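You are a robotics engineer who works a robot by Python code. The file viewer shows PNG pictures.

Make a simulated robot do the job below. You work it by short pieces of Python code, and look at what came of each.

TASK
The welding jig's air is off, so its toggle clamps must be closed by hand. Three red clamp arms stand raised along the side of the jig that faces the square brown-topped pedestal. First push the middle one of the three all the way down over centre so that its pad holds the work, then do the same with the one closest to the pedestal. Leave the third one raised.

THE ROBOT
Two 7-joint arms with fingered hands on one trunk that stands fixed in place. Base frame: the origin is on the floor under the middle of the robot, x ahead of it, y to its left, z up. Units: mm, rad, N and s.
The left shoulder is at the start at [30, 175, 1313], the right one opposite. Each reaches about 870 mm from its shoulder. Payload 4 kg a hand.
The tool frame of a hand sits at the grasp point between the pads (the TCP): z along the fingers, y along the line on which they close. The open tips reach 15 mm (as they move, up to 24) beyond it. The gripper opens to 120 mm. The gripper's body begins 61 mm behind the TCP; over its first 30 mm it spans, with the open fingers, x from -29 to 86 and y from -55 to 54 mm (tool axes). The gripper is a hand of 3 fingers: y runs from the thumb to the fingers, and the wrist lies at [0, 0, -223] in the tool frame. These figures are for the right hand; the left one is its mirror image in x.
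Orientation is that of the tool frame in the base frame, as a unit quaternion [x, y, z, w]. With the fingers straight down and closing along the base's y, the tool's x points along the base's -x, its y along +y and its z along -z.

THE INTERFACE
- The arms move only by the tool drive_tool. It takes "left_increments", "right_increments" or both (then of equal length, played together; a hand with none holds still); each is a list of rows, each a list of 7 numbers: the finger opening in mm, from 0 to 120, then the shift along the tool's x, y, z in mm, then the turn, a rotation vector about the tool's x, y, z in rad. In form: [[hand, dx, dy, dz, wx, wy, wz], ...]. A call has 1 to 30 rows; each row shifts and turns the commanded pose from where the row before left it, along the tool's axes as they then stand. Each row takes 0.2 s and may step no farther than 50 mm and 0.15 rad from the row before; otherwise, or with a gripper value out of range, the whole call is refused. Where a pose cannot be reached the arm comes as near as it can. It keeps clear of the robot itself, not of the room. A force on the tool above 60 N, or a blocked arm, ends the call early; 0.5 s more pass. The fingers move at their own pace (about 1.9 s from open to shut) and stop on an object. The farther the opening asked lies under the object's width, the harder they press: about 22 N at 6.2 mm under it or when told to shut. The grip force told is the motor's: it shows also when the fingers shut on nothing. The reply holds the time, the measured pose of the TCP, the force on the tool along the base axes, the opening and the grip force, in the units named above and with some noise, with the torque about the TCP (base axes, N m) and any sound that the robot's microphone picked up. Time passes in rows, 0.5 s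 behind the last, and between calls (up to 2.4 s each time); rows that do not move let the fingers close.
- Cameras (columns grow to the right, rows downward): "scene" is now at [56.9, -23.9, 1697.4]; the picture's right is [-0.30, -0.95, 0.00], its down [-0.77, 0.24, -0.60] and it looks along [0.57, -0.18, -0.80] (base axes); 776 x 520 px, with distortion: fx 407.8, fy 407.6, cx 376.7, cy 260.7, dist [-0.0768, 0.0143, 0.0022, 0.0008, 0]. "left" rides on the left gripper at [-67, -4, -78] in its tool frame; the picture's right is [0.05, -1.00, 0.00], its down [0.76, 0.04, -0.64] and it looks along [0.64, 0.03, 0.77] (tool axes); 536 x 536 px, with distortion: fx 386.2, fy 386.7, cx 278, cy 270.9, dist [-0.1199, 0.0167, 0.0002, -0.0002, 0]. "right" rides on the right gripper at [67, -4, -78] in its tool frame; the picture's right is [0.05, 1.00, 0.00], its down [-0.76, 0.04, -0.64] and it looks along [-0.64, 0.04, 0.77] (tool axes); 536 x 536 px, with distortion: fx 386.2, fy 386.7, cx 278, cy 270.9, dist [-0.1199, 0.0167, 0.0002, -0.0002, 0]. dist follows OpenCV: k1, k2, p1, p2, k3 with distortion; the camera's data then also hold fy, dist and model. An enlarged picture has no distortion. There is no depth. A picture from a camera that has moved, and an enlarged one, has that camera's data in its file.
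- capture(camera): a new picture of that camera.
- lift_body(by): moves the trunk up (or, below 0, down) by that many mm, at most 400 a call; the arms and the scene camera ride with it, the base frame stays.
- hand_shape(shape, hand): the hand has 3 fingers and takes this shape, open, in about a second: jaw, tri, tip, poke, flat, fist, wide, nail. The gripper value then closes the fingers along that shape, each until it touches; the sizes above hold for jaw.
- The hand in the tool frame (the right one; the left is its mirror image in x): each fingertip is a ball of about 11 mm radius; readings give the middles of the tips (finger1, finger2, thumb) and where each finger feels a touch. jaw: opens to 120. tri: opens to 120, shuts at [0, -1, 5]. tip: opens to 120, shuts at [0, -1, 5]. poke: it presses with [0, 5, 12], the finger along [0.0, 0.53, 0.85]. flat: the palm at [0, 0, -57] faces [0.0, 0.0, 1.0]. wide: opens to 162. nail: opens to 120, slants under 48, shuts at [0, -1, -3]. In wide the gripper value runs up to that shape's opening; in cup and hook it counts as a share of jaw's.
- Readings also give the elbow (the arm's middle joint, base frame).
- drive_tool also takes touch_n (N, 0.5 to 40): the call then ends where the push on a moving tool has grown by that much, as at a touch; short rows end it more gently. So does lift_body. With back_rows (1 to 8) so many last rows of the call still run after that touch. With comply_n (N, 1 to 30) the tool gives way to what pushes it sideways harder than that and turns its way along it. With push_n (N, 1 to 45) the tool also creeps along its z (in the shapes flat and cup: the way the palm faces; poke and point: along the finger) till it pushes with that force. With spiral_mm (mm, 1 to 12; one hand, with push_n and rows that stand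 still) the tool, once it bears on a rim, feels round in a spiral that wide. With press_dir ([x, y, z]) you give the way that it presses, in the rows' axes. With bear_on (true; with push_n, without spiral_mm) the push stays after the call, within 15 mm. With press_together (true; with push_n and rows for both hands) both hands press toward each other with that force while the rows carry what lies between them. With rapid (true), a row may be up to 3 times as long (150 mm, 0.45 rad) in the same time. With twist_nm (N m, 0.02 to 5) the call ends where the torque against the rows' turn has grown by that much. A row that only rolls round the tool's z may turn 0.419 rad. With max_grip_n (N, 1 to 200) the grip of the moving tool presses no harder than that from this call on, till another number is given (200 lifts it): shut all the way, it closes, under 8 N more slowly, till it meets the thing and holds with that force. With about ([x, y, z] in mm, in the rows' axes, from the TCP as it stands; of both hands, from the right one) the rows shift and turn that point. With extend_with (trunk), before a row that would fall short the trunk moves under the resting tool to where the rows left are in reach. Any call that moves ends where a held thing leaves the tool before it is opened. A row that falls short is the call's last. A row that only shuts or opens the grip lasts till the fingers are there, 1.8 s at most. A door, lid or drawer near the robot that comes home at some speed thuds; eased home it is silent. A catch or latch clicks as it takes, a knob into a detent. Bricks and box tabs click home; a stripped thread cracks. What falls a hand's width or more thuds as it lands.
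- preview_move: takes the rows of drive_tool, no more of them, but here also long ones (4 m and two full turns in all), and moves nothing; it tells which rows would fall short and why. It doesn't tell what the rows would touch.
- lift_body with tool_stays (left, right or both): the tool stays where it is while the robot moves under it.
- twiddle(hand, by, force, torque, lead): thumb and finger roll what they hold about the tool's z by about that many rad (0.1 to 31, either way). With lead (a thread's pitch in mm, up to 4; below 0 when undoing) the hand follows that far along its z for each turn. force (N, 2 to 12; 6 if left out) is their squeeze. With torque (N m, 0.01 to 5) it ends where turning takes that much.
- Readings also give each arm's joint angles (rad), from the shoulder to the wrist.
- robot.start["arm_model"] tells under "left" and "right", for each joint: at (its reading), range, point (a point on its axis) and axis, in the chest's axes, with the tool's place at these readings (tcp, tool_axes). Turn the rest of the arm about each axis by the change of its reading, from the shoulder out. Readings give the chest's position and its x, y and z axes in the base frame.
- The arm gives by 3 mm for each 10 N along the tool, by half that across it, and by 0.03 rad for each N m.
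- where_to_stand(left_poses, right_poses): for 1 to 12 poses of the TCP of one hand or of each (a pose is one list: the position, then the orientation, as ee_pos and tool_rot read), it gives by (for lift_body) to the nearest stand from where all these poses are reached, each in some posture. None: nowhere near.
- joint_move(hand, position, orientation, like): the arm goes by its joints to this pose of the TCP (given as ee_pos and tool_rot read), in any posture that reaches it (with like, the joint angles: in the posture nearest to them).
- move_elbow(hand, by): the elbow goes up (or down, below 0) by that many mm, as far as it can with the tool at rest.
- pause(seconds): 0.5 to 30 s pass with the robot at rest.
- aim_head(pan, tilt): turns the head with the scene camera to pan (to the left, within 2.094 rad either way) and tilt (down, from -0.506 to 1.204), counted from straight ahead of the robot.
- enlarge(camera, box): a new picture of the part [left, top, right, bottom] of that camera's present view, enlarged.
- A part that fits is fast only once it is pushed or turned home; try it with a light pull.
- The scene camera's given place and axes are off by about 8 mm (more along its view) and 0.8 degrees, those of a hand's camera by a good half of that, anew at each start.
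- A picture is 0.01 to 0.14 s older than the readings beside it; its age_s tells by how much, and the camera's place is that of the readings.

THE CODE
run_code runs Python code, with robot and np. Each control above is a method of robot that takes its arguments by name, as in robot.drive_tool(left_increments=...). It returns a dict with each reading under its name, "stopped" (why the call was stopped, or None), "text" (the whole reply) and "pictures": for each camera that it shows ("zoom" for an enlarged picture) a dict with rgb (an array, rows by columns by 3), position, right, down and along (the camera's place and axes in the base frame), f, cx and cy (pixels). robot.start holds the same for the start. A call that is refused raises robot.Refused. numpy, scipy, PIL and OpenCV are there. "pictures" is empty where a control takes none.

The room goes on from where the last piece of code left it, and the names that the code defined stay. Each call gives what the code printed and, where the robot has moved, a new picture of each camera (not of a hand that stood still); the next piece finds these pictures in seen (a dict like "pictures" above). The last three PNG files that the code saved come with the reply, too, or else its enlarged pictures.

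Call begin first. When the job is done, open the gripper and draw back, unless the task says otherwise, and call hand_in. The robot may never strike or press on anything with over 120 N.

Request:
begin()

```text
The code runs in /workdir/runs/start0.
time: 0.0
left_ee_pos: [498.7, 114.7, 1247.5]
left_tool_rot: [0.0, 1.0, -0.001, 0.0]
left_force: [0.3, -0.8, -0.3]
left_wrist_torque: [-0.01, 0.0, -0.02]
left_grip_width: 119.8
left_gripper_force: 0.1
left_shape: jaw
left_fingertips: [[-14.8, 70.4, 4.9], [15.1, 71.1, 5.0], [0.1, -72.3, 2.6]]
left_joint angles: [-0.267, 0.552, -0.047, 1.602, -0.358, 1.096, 1.977]
left_elbow: [228.6, 220.5, 1580.5]
right_ee_pos: [414.4, -280.3, 1289.7]
right_tool_rot: [0.0, 1.0, 0.0, 0.0]
right_force: [-0.2, -0.1, -1.1]
right_wrist_torque: [0.01, 0.01, -0.01]
right_grip_width: 119.8
right_gripper_force: 0.1
right_shape: jaw
right_fingertips: [[14.5, 69.6, 4.4], [-15.1, 70.5, 5.8], [0.2, -72.4, 3.1]]
right_joint angles: [0.164, 0.171, 0.096, 1.838, -0.403, 1.14, -1.468]
right_elbow: [122.3, -295.2, 1612.0]
trunk travel left (down, up): [-375.0, 165.0]
chest position: [-0.3, 1.2, 1312.8]
chest axes: [[1.0, 0.0, -0.0004], [0.0, 1.0, 0.0], [0.0004, 0.0, 1.0]]
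head pan, tilt: [-0.304, 0.932]
at 0 s; pictures: scene, right, left
```

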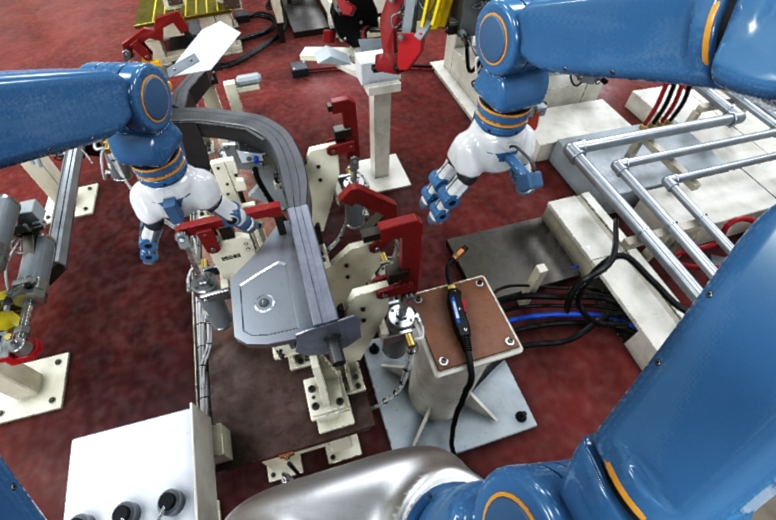

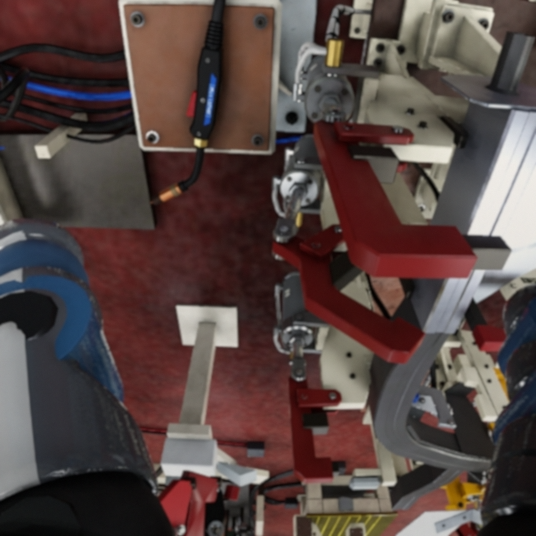

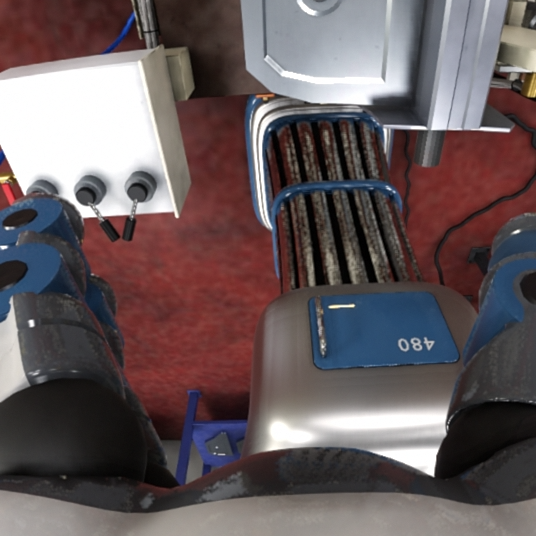

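```python
import pprint
print(robot.start.keys())
for k,v in robot.start['pictures'].items():
    print(k,{a:b for a,b in v.items() if a!='rgb'})
pprint.pprint(robot.start['arm_model'])
r=robot.enlarge(camera='scene',box=[290,150,470,350])
print(r['text'])
r=robot.enlarge(camera='right',box=[250,100,520,400])
r=robot.enlarge(camera='scene',box=[270,80,420,230])
```

```text
dict_keys(['stopped', 'text', 'time', 'left_ee_pos', 'left_tool_rot', 'left_force', 'left_wrist_torque', 'left_grip_width', 'left_gripper_force', 'left_shape', 'left_fingertips', 'left_joint angles', 'left_elbow', 'right_ee_pos', 'right_tool_rot', 'right_force', 'right_wrist_torque', 'right_grip_width', 'right_gripper_force', 'right_shape', 'right_fingertips', 'right_joint angles', 'right_elbow', 'trunk travel left (down, up)', 'chest position', 'chest axes', 'head pan, tilt', 'pictures', 'arm_model'])
scene {'position': array([  56.9,  -23.9, 1697.4]), 'right': array([-2.992e-01, -9.542e-01,  1.000e-04]), 'down': array([-0.7658,  0.2401, -0.5966]), 'along': array([ 0.5692, -0.1786, -0.8026]), 'f': 407.8, 'cx': 376.7, 'cy': 260.7, 'fy': 407.6, 'dist': array([-0.0768,  0.0143,  0.0022,  0.0008,  0.    ]), 'model': 'radial', 'age_s': 0.04}
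right {'position': array([ 347.7, -283.8, 1368.5]), 'right': array([-5.270e-02,  9.986e-01, -9.000e-04]), 'down': array([0.7643, 0.0409, 0.6435]), 'along': array([ 0.6427,  0.0332, -0.7654]), 'f': 386.2, 'cx': 278.0, 'cy': 270.9, 'fy': 386.7, 'dist': array([-0.1199,  0.0167,  0.0002, -0.0002,  0.    ]), 'model': 'radial', 'age_s': 0.044}
left {'position': array([ 565.1,  109.7, 1324.3]), 'right': array([-5.490e-02, -9.985e-01,  7.000e-04]), 'down': array([-0.7649,  0.0425,  0.6427]), 'along': array([-0.6418,  0.0347, -0.7661]), 'f': 386.2, 'cx': 278.0, 'cy': 270.9, 'fy': 386.7, 'dist': array([-0.1199,  0.0167,  0.0002, -0.0002,  0.    ]), 'model': 'radial', 'age_s': 0.035}
{'left': {'at': [-0.26651,
                 0.5517,
                 -0.0473,
                 1.60186,
                 -0.35692,
                 1.09554,
                 1.97798],
          'axis': [[-0.0003, 0.3429, 0.9394],
                   [0.2634, 0.9062, -0.3307],
                   [-0.5054, -0.1624, -0.8475],
                   [0.2243, 0.9237, -0.3107],
                   [-0.8171, 0.352, 0.4565],
                   [0.3958, 0.9184, 0.0002],
                   [-0.0012, 0.0003, 1.0]],
          'point': [[29.6, 120.1, -150.1],
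                    [29.5, 175.0, 0.2],
                    [80.0, 191.2, 84.8],
                    [227.7, 216.5, 266.8],
                    [327.1, 187.4, 251.9],
                    [497.8, 113.9, 156.5],
                    [497.9, 113.8, 86.5]],
          'range': [[-2.25147, 2.25147],
                    [-1.46608, 2.05949],
                    [-2.56563, 2.56563],
                    [0.03491, 2.56563],
                    [-2.86234, 2.86234],
                    [-2.00713, 2.00713],
                    [-3.00197, 3.00197]],
          'slides': [False, False, False, False, False, False, False],
          'tcp': [498.1, 113.8, -66.1],
          'tool_axes': [[-1.0, -0.0004, -0.0012],
                        [-0.0004, 1.0, -0.0003],
                        [0.0012, -0.0003, -1.0]]},
 'right': {'at': [0.16336,
                  0.17157,
                  0.09582,
                  1.83783,
                  -0.40387,
                  1.1404,
                  -1.46817],
           'axis': [[0.0003, 0.3429, -0.9394],
                    [0.1625, 0.9269, 0.3384],
                    [0.1681, -0.3639, 0.9162],
                    [0.0688, 0.9314, 0.3574],
                    [0.9042, 0.0932, -0.4169],
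                    [-0.1024, 0.9947, 0.0002],
                    [0.0003, 0.0002, -1.0]],
           'point': [[29.6, -120.1, -150.1],
                     [29.5, -175.0, 0.2],
                     [46.3, -211.3, 91.7],
                     [120.9, -296.2, 298.6],
                     [224.9, -299.7, 287.7],
                     [413.8, -280.3, 200.6],
                     [413.8, -280.2, 130.6]],
           'range': [[-2.25147, 2.25147],
                     [-1.46608, 2.05949],
                     [-2.56563, 2.56563],
                     [0.03491, 2.56563],
                     [-2.86234, 2.86234],
                     [-2.00713, 2.00713],
                     [-3.00197, 3.00197]],
           'slides': [False, False, False, False, False, False, False],
           'tcp': [413.9, -280.2, -22.0],
           'tool_axes': [[-1.0, 0.0, -0.0003],
                         [0.0, 1.0, 0.0002],
                         [0.0003, 0.0002, -1.0]]}}
2.57 times; it has an f, cx and cy of its own
at 0 s; pictures: 002_zoom.png, 003_zoom.png, 004_zoom.png
```

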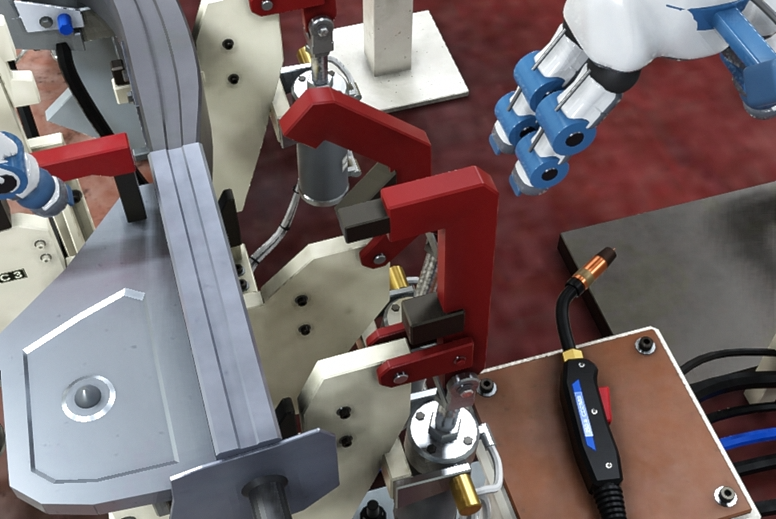

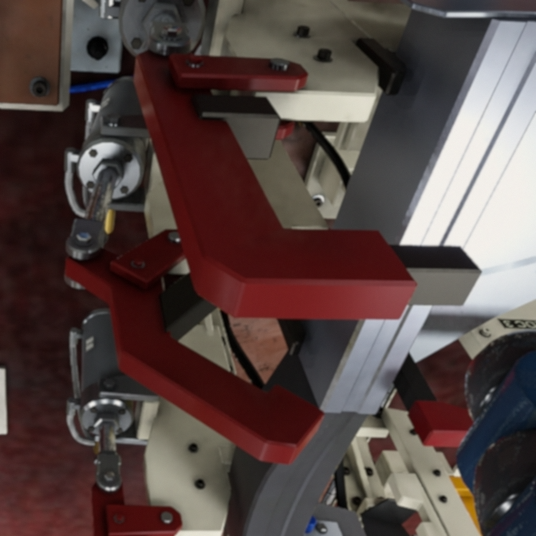

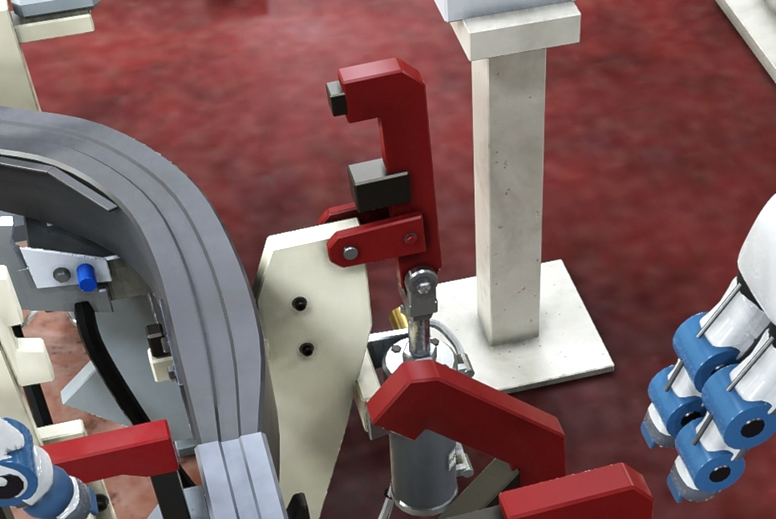

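```python
import cv2
from PIL import Image
from scipy.spatial.transform import Rotation as R
def ray(p,u,v):
    K=np.array([[p['f'],0,p['cx']],[0,p.get('fy',p['f']),p['cy']],[0,0,1.]])
    d=p.get('dist',None)
    if d is None: d=np.zeros(5)
    x=cv2.undistortPointsIter(np.array([[[u,v]]],float),K,np.array(d,float),None,None,(3,100,1e-9))[0,0]
    w=np.array(p['right'])*x[0]+np.array(p['down'])*x[1]+np.array(p['along'])
    return np.array(p['position'],float),w/np.linalg.norm(w)
def proj(p,X):
    X=np.atleast_2d(np.array(X,float))-p['position']
    c=np.stack([X@p['right'],X@p['down'],X@p['along']],1)
    K=np.array([[p['f'],0,p['cx']],[0,p.get('fy',p['f']),p['cy']],[0,0,1.]])
    d=p.get('dist',None)
    if d is None: d=np.zeros(5)
    return cv2.projectPoints(c,np.zeros(3),np.zeros(3),K,np.array(d,float))[0][:,0]
def tri(*obs):
    A=np.zeros((3,3));b=np.zeros(3);rs=[]
    for p,u,v in obs:
        o,w=ray(p,u,v);M=np.eye(3)-np.outer(w,w);A+=M;b+=M@o;rs.append((o,M))
    X=np.linalg.solve(A,b)
    return X.round(1),[round(float(np.linalg.norm(M@(X-o))),1) for o,M in rs]
zs=robot.enlarge(camera='scene',box=[290,150,470,350])['pictures']['zoom']
zr=robot.enlarge(camera='right',box=[250,100,520,400])['pictures']['zoom']
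zs2=robot.enlarge(camera='scene',box=[270,80,420,230])['pictures']['zoom']
print({a:b for a,b in zs.items() if a!='rgb'})
print('C1 pivot',tri((zs,401,378),(zr,279,65)))
print('C1 link pin',tri((zs,459,359),(zr,194,63)))
print('C1 clevis',tri((zs,466,385),(zr,168,35)))
print('C1 tip top near',tri((zs,388,211),(zr,416,283)))
print('C1 tip top far',tri((zs,380,187),(zr,401,318)))
print('C1 pad top near',tri((zs,344,229),(zr,482,271)))
print('C2 pivot',tri((zs,379,260),(zr,175,238)))
print('C2 tip',tri((zs,285,136),(zr,324,414)))
print('C3 pivot',tri((zs2,350,253),(zr,167,517)))
print('C3 clevis',tri((zs2,424,287),(zr,110,476)))
print('ped screw',tri((zs,645,345),(zr,38,88)))
```

```text
{'position': array([  56.9,  -23.9, 1697.4]), 'right': array([-2.992e-01, -9.542e-01,  1.000e-04]), 'down': array([-0.7658,  0.2401, -0.5966]), 'along': array([ 0.5692, -0.1786, -0.8026]), 'f': 1049.4, 'cx': 379.6, 'cy': 288.2, 'age_s': 0.04}
C1 pivot (array([ 464.1, -165.9, 1007.6]), [4.8, 4.8])
C1 link pin (array([ 465. , -213.7, 1010.3]), [4.5, 4.5])
C1 clevis (array([ 465.2, -223. ,  965.4]), [3.8, 3.8])
C1 tip top near (array([ 474.9, -159.8, 1192.7]), [2.7, 2.7])
C1 tip top far (array([ 490.8, -160.1, 1195.7]), [0.7, 0.7])
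C1 pad top near (array([ 476.4, -131. , 1182.6]), [2.1, 2.1])
C2 pivot (array([ 609.7, -195.3,  966.2]), [3.6, 3.6])
C2 tip (array([ 623.2, -125.9, 1125.3]), [0.9, 0.9])
C3 pivot (array([ 890. , -168.2, 1031.8]), [3.2, 3.2])
C3 clevis (array([ 879.9, -221.7,  994.5]), [2.9, 2.9])
ped screw (array([ 410.8, -303.4, 1114.2]), [35.5, 35.5])
at 0 s; pictures: 005_zoom.png, 006_zoom.png, 007_zoom.png
```

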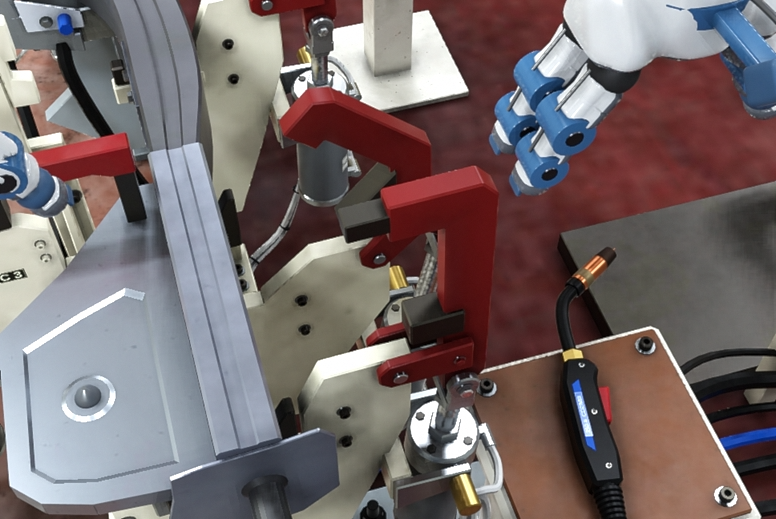

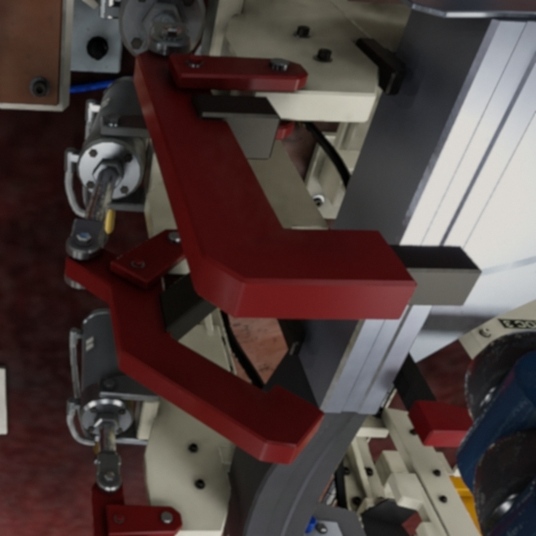

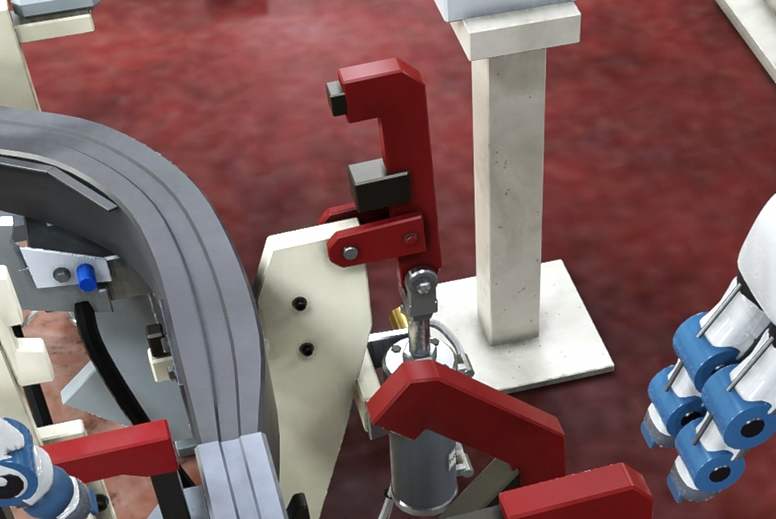

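```python
last=dict(robot.start)
def upd(r):
    global last
    last=r
    return r
def pose(h='right',r=None):
    r=r or last
    return np.array(r[h+'_ee_pos'],float),R.from_quat(r[h+'_tool_rot'])
def rows_to(p0,R0,wps,grip,step=30,astep=0.12):
    rows=[];p=np.array(p0,float);Rc=R0
    for (p1,R1) in wps:
        p1=np.array(p1,float)
        rv=(Rc.inv()*R1).as_rotvec()
        n=int(max(1,np.ceil(np.linalg.norm(p1-p)/step),np.ceil(np.linalg.norm(rv)/astep)))
        dp=(p1-p)/n
        for i in range(n):
            rows.append([grip]+list(map(float,Rc.inv().apply(dp)))+list(map(float,rv/n)))
            Rc=Rc*R.from_rotvec(rv/n)
        p=p1
    return rows
def show(r,h='right'):
    print('t',r['time'],'stopped',r['stopped'],'| pos',r[h+'_ee_pos'],'rot',r[h+'_tool_rot'],'F',r[h+'_force'],'T',r[h+'_wrist_torque'],'grip',r[h+'_grip_width'],'elbow',r[h+'_elbow'])
    for l in r['text'].split('\n'):
        if any(w in l.lower() for w in ['sound','click','thud','touch','short','heard']): print('   >',l)
def go(p1,R1=None,h='right',grip=120,step=30,astep=0.12,**kw):
    p0,R0=pose(h)
    if R1 is None: R1=R0
    rows=rows_to(p0,R0,[(p1,R1)],grip,step,astep)
    for i in range(0,len(rows),30):
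        r=upd(robot.drive_tool(**{h+'_increments':rows[i:i+30]},**kw))
        if r['stopped']: break
    show(r,h)
    return r
def prev(wps,h='right',grip=120):
    p0,R0=pose(h)
    rows=rows_to(p0,R0,wps,grip,1000,3)
    print(robot.preview_move(**{h+'_increments':rows})['text'])
def frame(z,x):
    z=np.array(z,float);z/=np.linalg.norm(z);x=np.array(x,float);x-=z*(x@z);x/=np.linalg.norm(x)
    return R.from_matrix(np.stack([x,np.cross(z,x),z],1))
Rd=R.from_quat([0,1,0,0])
print('ped screw',tri((zs,489,387),(zr,38,88)))
R1=R.from_euler('z',35,degrees=True)*Rd
prev([((480,-400,1290),R1)])
r=go((480,-400,1290),R1)
print(r['text'])
```

```text
ped screw (array([ 594. , -311.5,  720.9]), [7.4, 7.4])
every row is in reach
right fingertips at the last pose, as now bent (base frame): [[427.0, -351.0, 1286.0], [452.0, -334.0, 1286.0], [521.0, -459.0, 1288.0]]
t 1.9 stopped None | pos [478.9, -400.9, 1290.3] rot [-0.302, 0.953, 0.001, 0.0] F [0.8, -0.2, -0.4] T [-0.02, 0.01, 0.01] grip 119.8 elbow [184.0, -330.1, 1569.0]
time: 1.9
left_ee_pos: [498.6, 115.2, 1247.8]
left_tool_rot: [0.0, 1.0, -0.001, 0.0]
left_force: [0.1, -0.6, 0.2]
left_wrist_torque: [0.02, -0.03, 0.01]
left_grip_width: 119.8
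left_gripper_force: 0.1
left_shape: jaw
left_fingertips: [[-14.8, 70.4, 4.9], [15.1, 71.1, 5.0], [0.1, -72.3, 2.6]]
left_joint angles: [-0.267, 0.552, -0.047, 1.6, -0.356, 1.096, 1.977]
left_elbow: [228.6, 220.5, 1580.5]
right_ee_pos: [478.9, -400.9, 1290.3]
right_tool_rot: [-0.302, 0.953, 0.001, 0.0]
right_force: [0.8, -0.2, -0.4]
right_wrist_torque: [-0.02, 0.01, 0.01]
right_grip_width: 119.8
right_gripper_force: 0.0
right_shape: jaw
right_fingertips: [[14.5, 69.6, 4.4], [-15.1, 70.5, 5.8], [0.2, -72.4, 3.1]]
right_joint angles: [0.384, 0.403, 0.106, 1.374, -0.391, 1.283, -2.377]
right_elbow: [184.0, -330.1, 1569.0]
right joints allow a turn about the tool's z of: [6.283, -0.698]
trunk travel left (down, up): [-375.0, 165.0]
chest position: [-0.6, 1.5, 1312.8]
chest axes: [[1.0, 0.0, -0.0002], [0.0, 1.0, -0.0003], [0.0002, 0.0003, 1.0]]
head pan, tilt: [-0.304, 0.932]
at 2 s; pictures: scene, right
```

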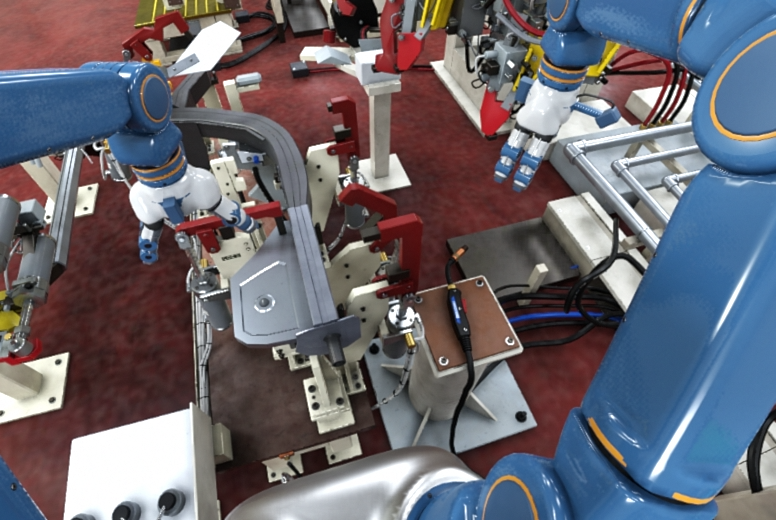

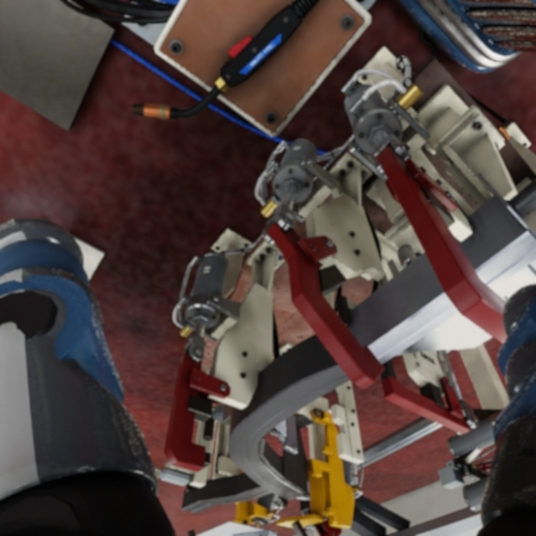

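```python
s1=seen['scene'];r1=seen['right']
zr_b=robot.enlarge(camera='right',box=[240,190,460,410])['pictures']['zoom']
zr_c=robot.enlarge(camera='right',box=[316,110,536,350])['pictures']['zoom']
zs_b=robot.enlarge(camera='scene',box=[310,170,430,290])['pictures']['zoom']
r0=robot.start['pictures']['right']
for n,a,b,c in [('far-right',(479,284),(152,137),(177,46)),('far-left',(419,299),(258,141),(272,117)),('near-left',(443,360),(260,21),(347,23))]:
    print(n,tri((s1,*a),(r0,*b),(r1,*c)))
```

```text
far-right (array([ 605.6, -504.9,  691.6]), [9.8, 8.5, 1.3])
far-left (array([ 601.8, -313.6,  705.4]), [7.8, 8.9, 2.3])
near-left (array([ 414.9, -313. ,  688. ]), [5.6, 5.3, 1.0])
at 2 s; pictures: 011_zoom.png, 012_zoom.png, 013_zoom.png
```

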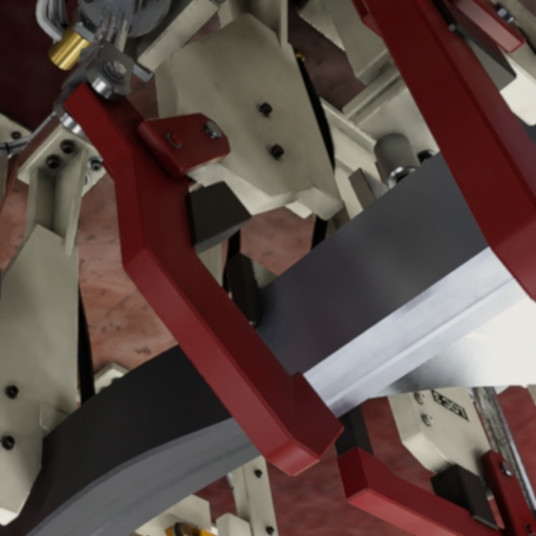

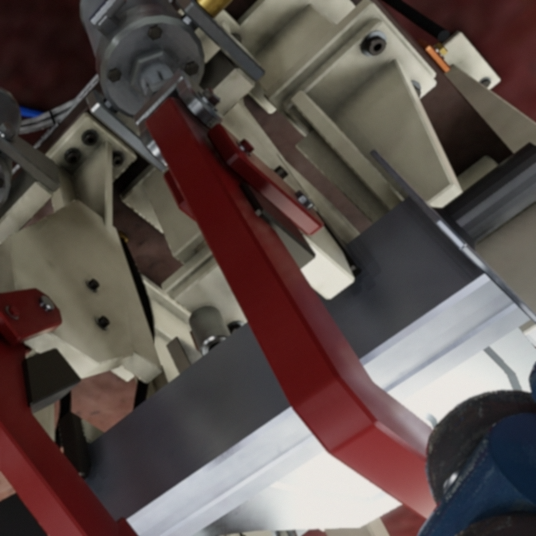

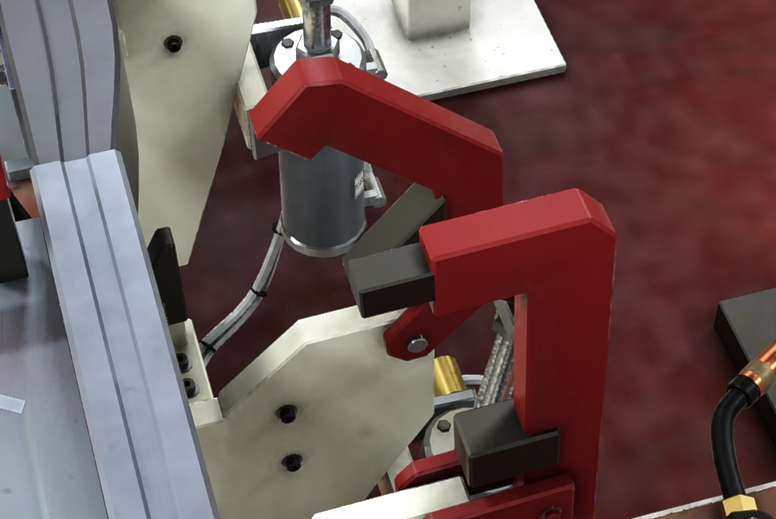

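```python
def T(n,*o):
    X,e=tri(*o);print(n,X,e);return X
print('C2')
T('pivot',(zs_b,417,344),(zr,175,238),(zr_b,212,130))
T('pivot rr',(zr,175,238),(zr_b,212,130))
T('linkpin rr',(zr,139,264),(zr_b,175,138))
T('clevis rr',(zr,86,238),(zr_b,115,70))
T('tip',(zs_b,256,138),(zr,324,414),(zr_b,342,428))
T('tip rr',(zr,324,414),(zr_b,342,428))
T('chamf1',(zs_b,305,88),(zr,292,444),(zr_b,319,459))
T('chamf2',(zs_b,338,83),(zr,266,443),(zr_b,293,445))
T('elbow',(zs_b,502,158),(zr,120,351),(zr_b,147,248))
T('tip inner',(zs_b,310,158),(zr,275,387),(zr_b,303,374))
print('C1')
T('pivot',(zs,401,378),(zr,279,65),(zr_c,303,199))
T('pivot rr',(zr,279,65),(zr_c,303,199))
T('chamf top',(zs_b,592,222),(zr,243,281),(zr_c,375,422))
T('chamf back',(zs_b,615,237),(zr,207,258),(zr_c,338,378))
print('rail')
T('rail near right',(zs,281,438),(zr,497,18),(zr_c,487,274))
T('rail far right',(zs,200,144),(zr,322,411),(zr_b,303,377))
T('rail far left',(zs,149,154),(zr,378,413),(zr_b,340,415))
```

```text
C2
pivot [ 620.5 -196.9  952.2] [4.0, 5.8, 2.8]
pivot rr [ 631.  -189.   936.4] [2.4, 2.4]
linkpin rr [ 631.9 -220.9  971.5] [3.2, 3.2]
clevis rr [ 634.3 -260.5  936.9] [2.6, 2.6]
tip [ 633.4 -124.4 1115.7] [1.8, 4.2, 2.8]
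tip rr [ 642.3 -115.4 1107.1] [2.0, 2.0]
chamf1 [ 632.4 -149.3 1141.3] [1.6, 2.8, 1.9]
chamf2 [ 632.7 -164.5 1140.4] [2.2, 3.5, 2.3]
elbow [ 630.7 -244.4 1070.9] [3.9, 5.0, 2.6]
tip inner [ 631.4 -149.1 1097. ] [1.6, 3.6, 2.3]
C1
pivot [ 467.8 -166.3  999.6] [4.8, 6.0, 2.1]
pivot rr [ 472.  -159.1  989.5] [3.0, 3.0]
chamf top [ 478.2 -223.4 1191.2] [4.2, 5.4, 2.7]
chamf back [ 478.6 -234.2 1178. ] [4.2, 5.8, 2.7]
rail
rail near right [ 433.2  -64.3 1016.7] [2.4, 4.3, 2.2]
rail far right [ 702.2  -73.3 1040.6] [12.8, 11.0, 21.6]
rail far left [ 710.6  -27.3 1036.7] [9.9, 8.0, 16.7]
at 2 s; pictures: none, as the robot has not moved
```

```python
RL=R.from_euler('z',55,degrees=True)*Rd
prev([((600,280,1310),RL)],h='left')
r=go((600,280,1310),RL,h='left')
R2=R.from_euler('y',-20,degrees=True)*Rd
prev([((450,-230,1300),R2)])
r=go((450,-230,1300),R2)
```

```text
every row is in reach
left fingertips at the last pose, as now bent (base frame): [[550.0, 332.0, 1304.0], [533.0, 307.0, 1304.0], [659.0, 237.0, 1306.0]]
t 4.0 stopped None | pos [598.7, 278.6, 1308.0] rot [-0.463, 0.886, 0.0, 0.001] F [-0.7, 0.2, 0.3] T [-0.03, 0.0, -0.04] grip 119.8 elbow [294.4, 237.3, 1508.5]
every row is in reach
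right fingertips at the last pose, as now bent (base frame): [[439.0, -158.0, 1291.0], [468.0, -158.0, 1301.0], [452.0, -300.0, 1298.0]]
t 5.6 stopped None | pos [451.2, -225.6, 1299.3] rot [0.0, 0.984, 0.001, 0.176] F [-0.9, 0.1, -0.5] T [0.03, 0.0, 0.0] grip 119.8 elbow [94.9, -289.3, 1620.5]
at 6 s; pictures: scene, right, left
```

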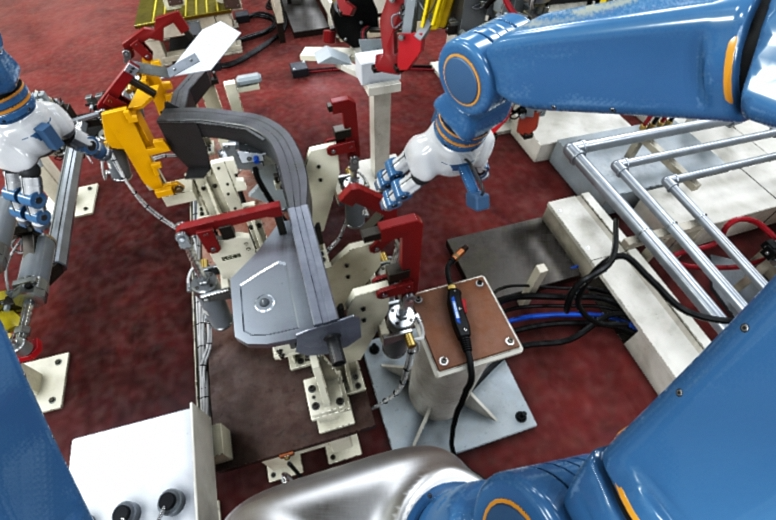

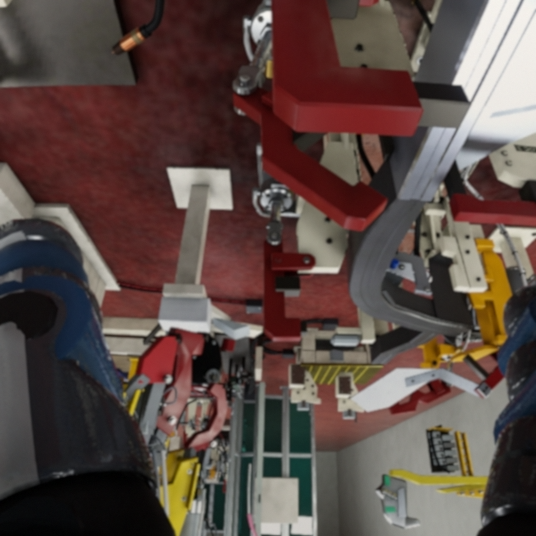

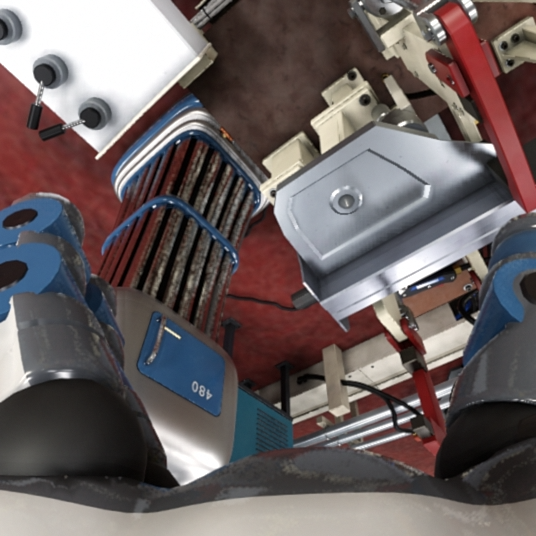

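```python
r2=seen['right'];s2=seen['scene'];l1=seen['left']
zr_d=robot.enlarge(camera='right',box=[220,20,480,280])['pictures']['zoom']
prev([((720,280,1310),RL)],h='left')
r=go((720,280,1310),RL,h='left')
zl_a=robot.enlarge(camera='left',box=[250,220,510,480])['pictures']['zoom']
zs_c=robot.enlarge(camera='scene',box=[220,180,380,380])['pictures']['zoom']
```

```text
left hand would fall short: row 1 (row 1: the arm is stretched; short by 94.0 mm and 0.0 rad; no clear posture reaches the last pose from here; with extend_with the robot looks for a place from which the rows are in reach)
left fingertips at the last pose, as now bent (base frame): [[672.0, 332.0, 1307.0], [654.0, 308.0, 1307.0], [780.0, 238.0, 1309.0]]
t 7.5 stopped None | pos [627.0, 278.9, 1309.8] rot [-0.462, 0.887, 0.0, -0.001] F [0.2, -0.2, -0.3] T [0.01, -0.03, -0.02] grip 119.8 elbow [343.5, 228.9, 1416.9]
   > left hand out of reach, approached as far as the arm can: row 2 (row 2: the arm is stretched; short by 22.0 mm and 0.0 rad)
at 7 s; pictures: scene, left, 019_zoom.png, 022_zoom.png, 023_zoom.png
```

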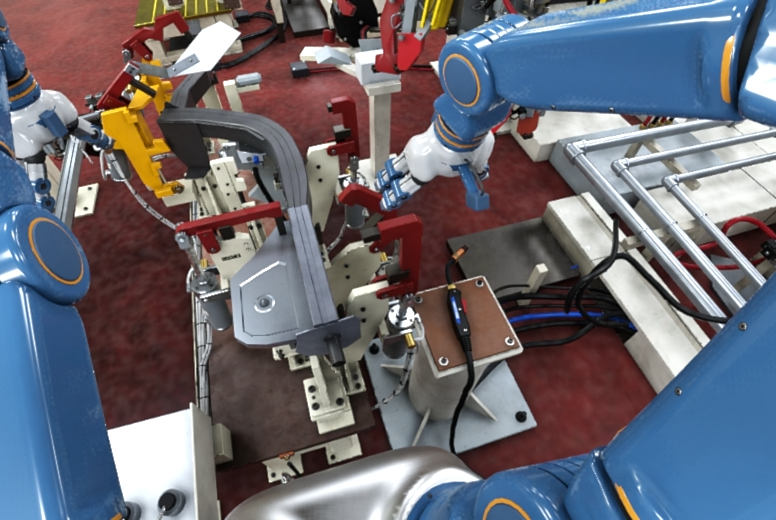

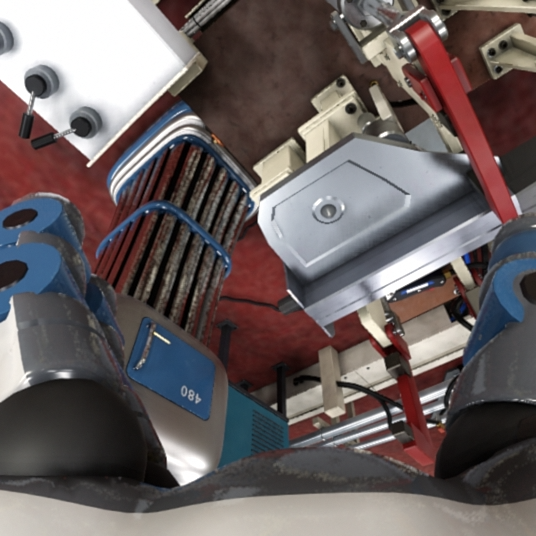

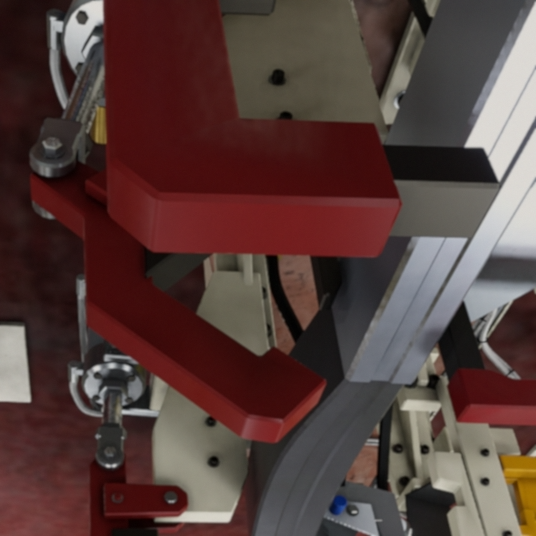

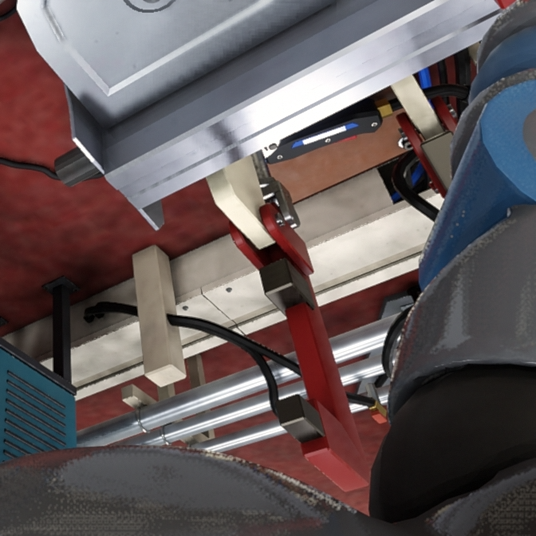

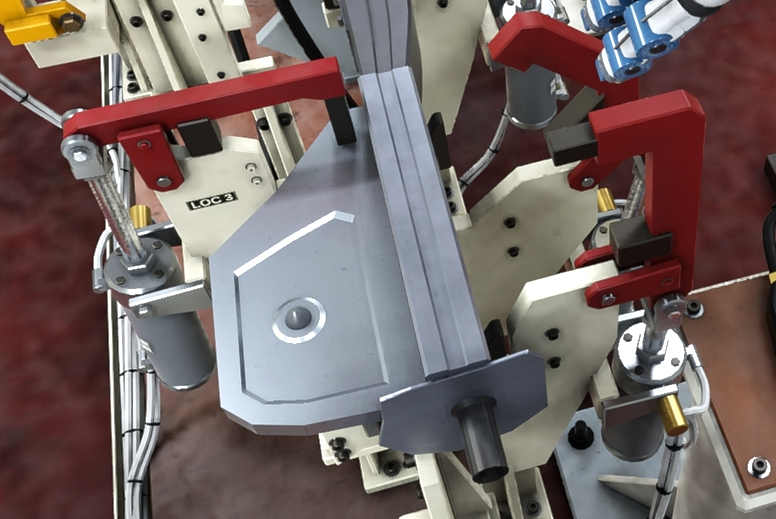

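```python
from scipy.optimize import least_squares
views={'zs':(zs,0),'zs2':(zs2,0),'zs_b':(zs_b,0),'zs_c':(zs_c,0),'s1':(s1,0),'zr':(zr,1),'zr_b':(zr_b,1),'zr_c':(zr_c,1),'zr_d':(zr_d,1),'r0':(r0,1),'r1':(r1,1)}
pts={
'C2tip':dict(zs_b=(256,138),zr=(324,414),zr_b=(342,428),zr_d=(326,382)),
'C2ch1':dict(zs_b=(305,88),zr=(292,444),zr_b=(319,459),zr_d=(281,420)),
'C2ch2':dict(zs_b=(338,83),zr=(266,443),zr_b=(293,445),zr_d=(249,416)),
'C2elbow':dict(zs_b=(502,158),zr=(120,351),zr_b=(147,248),zr_d=(88,299)),
'C2inner':dict(zs_b=(310,158),zr=(275,387),zr_b=(303,374),zr_d=(274,347)),
'C2clevis':dict(zr=(86,238),zr_b=(115,70),zr_d=(52,146)),
'C2pivot':dict(zs_b=(417,344),zr=(175,238),zr_b=(212,130)),
'C2link':dict(zr=(139,264),zr_b=(175,138)),
'C2b1':dict(zs_b=(287,413),zr_b=(264,108),zr_d=(277,77)),
'C2b2':dict(zs_b=(292,462),zr_b=(276,151)),
'C2ch2far':dict(zs_b=(332,57),zr=(260,461),zr_b=(275,465),zr_d=(244,438)),
'C3b1':dict(zs2=(306,349),zr=(193,447),zr_b=(12,391),zr_d=(210,421)),
'C3b2':dict(zs2=(299,303),zr=(200,484),zr_b=(8,442),zr_d=(213,461)),
'C3pivot':dict(zs2=(350,253),zr=(167,517),zr_d=(171,497)),
'C3clevis':dict(zs2=(424,287),zr=(110,476),zr_d=(110,451)),
'C1b1':dict(zs=(346,441),zr=(302,31)),
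'C1b2':dict(zs=(344,412),zr=(324,55)),
'C1pivot':dict(zs=(401,378),zr=(279,65),zr_c=(303,199)),
'C1link':dict(zs=(459,359),zr=(194,63),zr_c=(246,146)),
'C1chtop':dict(zs_b=(592,222),zr=(243,281),zr_c=(375,422),zr_d=(160,193)),
'C1chtopfar':dict(zs_b=(577,188),zr=(237,317),zr_c=(333,455),zr_d=(153,251)),
'C1chback':dict(zs_b=(615,237),zr=(207,258),zr_c=(338,378)),
'C1tip':dict(zs=(388,211),zr=(416,283),zr_d=(399,200)),
'C1tipfar':dict(zs=(380,187),zr=(401,318),zr_d=(378,256)),
'C1pad':dict(zs=(344,229),zr=(482,271),zr_d=(500,183)),
'railNR':dict(zs=(281,438),zr=(497,18),zr_c=(487,274)),
'railFR':dict(zs=(200,144),zr=(322,411),zr_d=(346,380)),
'railFL':dict(zs=(149,154),zr=(378,413),zr_d=(414,383)),
'pedFR':dict(s1=(479,284),r0=(152,137),r1=(177,46)),
'pedFL':dict(s1=(419,299),r0=(258,141),r1=(272,117)),
'pedNL':dict(s1=(443,360),r0=(260,21),r1=(347,23)),
}
# C2 plate bolt order: lower bolt is first in the hand camera's pictures
pts['C2b1']['zs_b'],pts['C2b2']['zs_b']=(292,462),(287,413)
def corr(p,c):
    M=np.stack([p['right'],p['down'],p['along']],1)
    M2=M@R.from_rotvec(c[3:]).as_matrix()
    q=dict(p);q['position']=p['position']+M@c[:3];q['right'],q['down'],q['along']=M2.T
    return q
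def ba(views,pts):
    names=list(pts)
    X0=np.array([tri(*[(views[v][0],*uv) for v,uv in pts[n].items()])[0] for n in names])
    sig=np.array([[6,6,9,.01,.01,.01],[3.5,3.5,5,.006,.006,.006],[3.5,3.5,5,.006,.006,.006]])
    def res(x):
        C=x[:18].reshape(3,6)*sig;X=x[18:].reshape(-1,3)
        V={k:corr(p,C[i]) for k,(p,i) in views.items()}
        o=[x[:18]]
        for n,Xi in zip(names,X):
            for v,uv in pts[n].items():
                o.append((proj(V[v],Xi)[0]-uv)/(2.0 if v[0]=='z' else 1.0))
        return np.concatenate(o)
    s=least_squares(res,np.r_[np.zeros(18),X0.ravel()],loss='soft_l1')
    C=s.x[:18].reshape(3,6)*sig;X=s.x[18:].reshape(-1,3)
    V={k:corr(p,C[i]) for k,(p,i) in views.items()}
    print(C.round(4))
    for n,Xi in zip(names,X):
        print(n,Xi.round(1),[round(float(np.linalg.norm(proj(V[v],Xi)[0]-uv)),1) for v,uv in pts[n].items()])
    return C,dict(zip(names,X))
np.set_printoptions(suppress=True,linewidth=160)
C,P=ba(views,pts)
```

```text
[[-0.6476 -5.3798 16.7665 -0.0036 -0.0069 -0.0103]
 [-7.7139 -1.4163  9.4289 -0.0001 -0.0019  0.0022]
 [-0.     -0.     -0.     -0.     -0.      0.    ]]
C2tip [ 648.9 -122.8 1100.2] [0.7, 0.9, 0.3, 0.7]
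C2ch1 [ 647.8 -148.  1126.5] [1.5, 4.0, 3.3, 0.8]
C2ch2 [ 648.3 -163.5 1125. ] [1.6, 2.5, 4.1, 0.8]
C2elbow [ 646.9 -244.8 1053.2] [1.2, 2.5, 2.7, 1.5]
C2inner [ 646.8 -147.8 1080.9] [0.8, 2.7, 0.9, 0.8]
C2clevis [ 636.4 -269.5  938.4] [1.7, 0.3, 0.9]
C2pivot [ 635.6 -197.3  933.5] [0.6, 0.4, 0.3]
C2link [ 636.3 -228.9  968.1] [1.6, 1.1]
C2b1 [ 645.6 -123.8  834.7] [0.6, 0.5, 0.9]
C2b2 [ 645.2 -123.9  884.9] [0.2, 0.2]
C2ch2far [ 660.  -164.1 1129.7] [0.7, 4.6, 3.3, 0.8]
C3b1 [ 949.4 -123.8  895.8] [0.6, 1.0, 0.4, 0.3]
C3b2 [ 949.5 -123.4  945. ] [0.9, 0.4, 0.2, 1.0]
C3pivot [ 936.6 -167.1  995. ] [0.8, 0.4, 0.7]
C3clevis [ 934.  -224.2  949.1] [1.5, 0.4, 1.2]
C1b1 [ 488.1 -123.7  887.4] [0.5, 0.4]
C1b2 [ 487.7 -123.2  937.8] [0.6, 0.5]
C1pivot [ 478.6 -167.3  985.7] [1.0, 1.2, 0.5]
C1link [ 478.6 -216.7  989.3] [1.5, 1.1, 2.0]
C1chtop [ 490.2 -224.  1178.3] [1.7, 1.5, 0.6, 2.0]
C1chtopfar [ 506.5 -223.8 1180.4] [1.0, 1.8, 0.6, 0.6]
C1chback [ 490.3 -235.4 1165.3] [0.5, 1.2, 1.3]
C1tip [ 491.  -159.8 1174.8] [1.1, 0.9, 0.8]
C1tipfar [ 507.5 -159.8 1176.8] [2.5, 2.2, 0.7]
C1pad [ 491.1 -130.3 1165.5] [0.4, 0.5, 0.6]
railNR [ 443.1  -64.6 1003.6] [0.9, 0.5, 0.8]
railFR [ 754.   -64.5 1005.4] [1.0, 0.2, 0.7]
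railFL [ 751.4  -18.4 1008. ] [0.2, 0.4, 0.5]
pedFR [ 617.  -508.4  678.9] [0.8, 0.8, 0.2]
pedFL [ 615.9 -316.1  684. ] [0.8, 1.1, 0.5]
pedNL [ 424.2 -316.   677.1] [0.2, 0.7, 0.5]
at 7 s; pictures: none, as the robot has not moved
```

```python
def Rtool(roll,tilt):
    # roll: fingers lean toward +y (deg); tilt: toward +x (deg)
    return R.from_euler('x',roll,degrees=True)*R.from_euler('y',-tilt,degrees=True)*Rd
print(Rtool(30,8).as_matrix().round(2))
r=upd(robot.drive_tool(right_increments=[[0,0,0,0,0,0,0]]*2));show(r);print(r['right_fingertips'],r['right_gripper_force'])
cp=np.array([0,9,17.8])
n2=np.array([0,-0.66,0.75])
c2=np.array([656,-180,1113.5])
Ra=Rtool(32,7)
pa=c2+60*n2-Ra.apply(cp)
print(pa)
prev([((600,-260,1280),Ra),(pa,Ra)],grip=0)
r=go((600,-260,1280),Ra,grip=0)
r=go(pa,Ra,grip=0,step=20,touch_n=6)
z=robot.enlarge(camera='scene',box=[310,130,450,270])['pictures']['zoom']
```

```text
[[-0.99  0.    0.14]
 [ 0.07  0.87  0.5 ]
 [-0.12  0.5  -0.86]]
t 12.8 stopped None | pos [453.2, -227.8, 1298.7] rot [-0.001, 0.985, 0.002, 0.174] F [-0.4, 0.9, 0.3] T [-0.02, -0.02, 0.05] grip 0.0 elbow [96.0, -288.4, 1620.5]
[[17.5, 3.0, 5.2], [-17.0, 3.6, 4.9], [-0.1, -2.3, -0.5]] 21.9
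[ 653.83072569 -236.59468688 1168.71346498]
every row is in reach
right fingertips at the last pose, as now bent (base frame): [[634.0, -234.0, 1166.0], [670.0, -236.0, 1170.0], [652.0, -241.0, 1169.0]]
t 15.1 stopped None | pos [599.0, -259.9, 1281.0] rot [0.02, 0.96, 0.274, 0.059] F [0.7, -0.3, 0.7] T [-0.01, -0.01, 0.04] grip 0.0 elbow [266.2, -328.0, 1497.7]
t 21.6 stopped None | pos [654.3, -237.1, 1170.7] rot [0.015, 0.96, 0.273, 0.058] F [0.3, 0.1, 0.3] T [-0.01, 0.01, 0.0] grip 0.0 elbow [323.9, -309.4, 1406.9]
at 22 s; pictures: scene, right, 029_zoom.png
```

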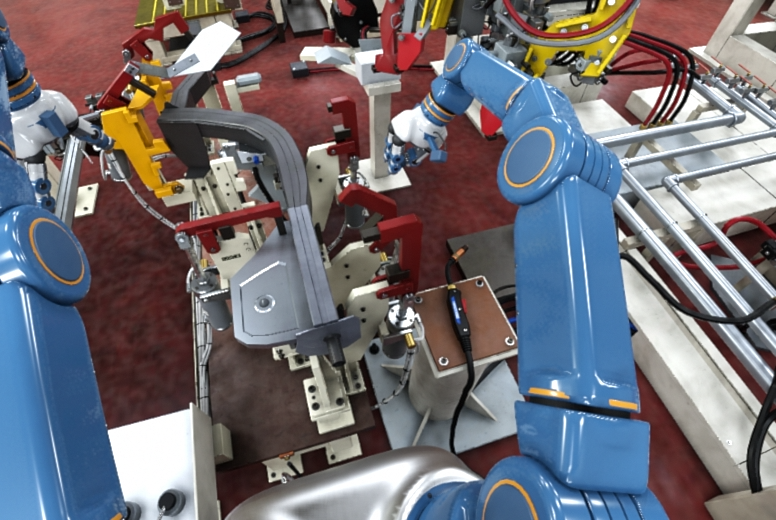

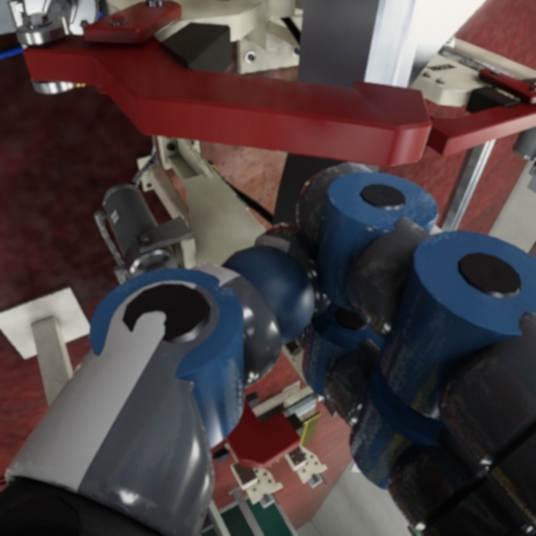

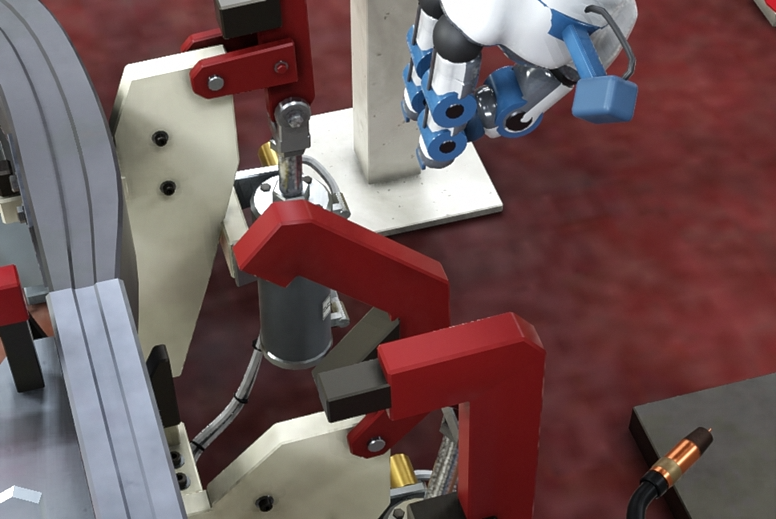

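```python
r3=seen['right'];s3=seen['scene'];zs_d=z
zr_e=robot.enlarge(camera='right',box=[0,0,220,220])['pictures']['zoom']
zr_f=robot.enlarge(camera='right',box=[250,30,470,250])['pictures']['zoom']
for nm,v in [('e',zr_e),('f',zr_f)]:
    for n in P:
        if n.startswith('C2'):
            uv=proj(corr(v,C[1]),P[n])[0]
            if (uv>-20).all() and (uv<556).all(): print(nm,n,uv.round())
p0,R0=pose()
for t in last['right_fingertips']:
    X=p0+R0.apply(t);print(X.round(1),proj(corr(zs_d,C[0]),X).round(),proj(zs_d,X).round(),proj(corr(r3,C[1]),X).round(),proj(r3,X).round())
```

```text
e C2elbow [345. 253.]
e C2clevis [100.  59.]
e C2pivot [377.  35.]
e C2link [297.  74.]
e C2b1 [482.   4.]
e C2b2 [536.  28.]
f C2tip [406. 161.]
f C2ch1 [419. 233.]
f C2ch2 [347. 250.]
f C2inner [253. 135.]
f C2ch2far [345. 327.]
[ 637.7 -229.8 1167.6] [[435. 149.]] [[419. 151.]] [[335. 216.]] [[298. 216.]]
[ 672.3 -231.8 1169.9] [[418. 103.]] [[402. 106.]] [[315. 318.]] [[287. 310.]]
[ 654.7 -241.3 1165.8] [[445. 127.]] [[429. 129.]] [[283. 279.]] [[254. 273.]]
at 25 s; pictures: 031_zoom.png, 032_zoom.png
```

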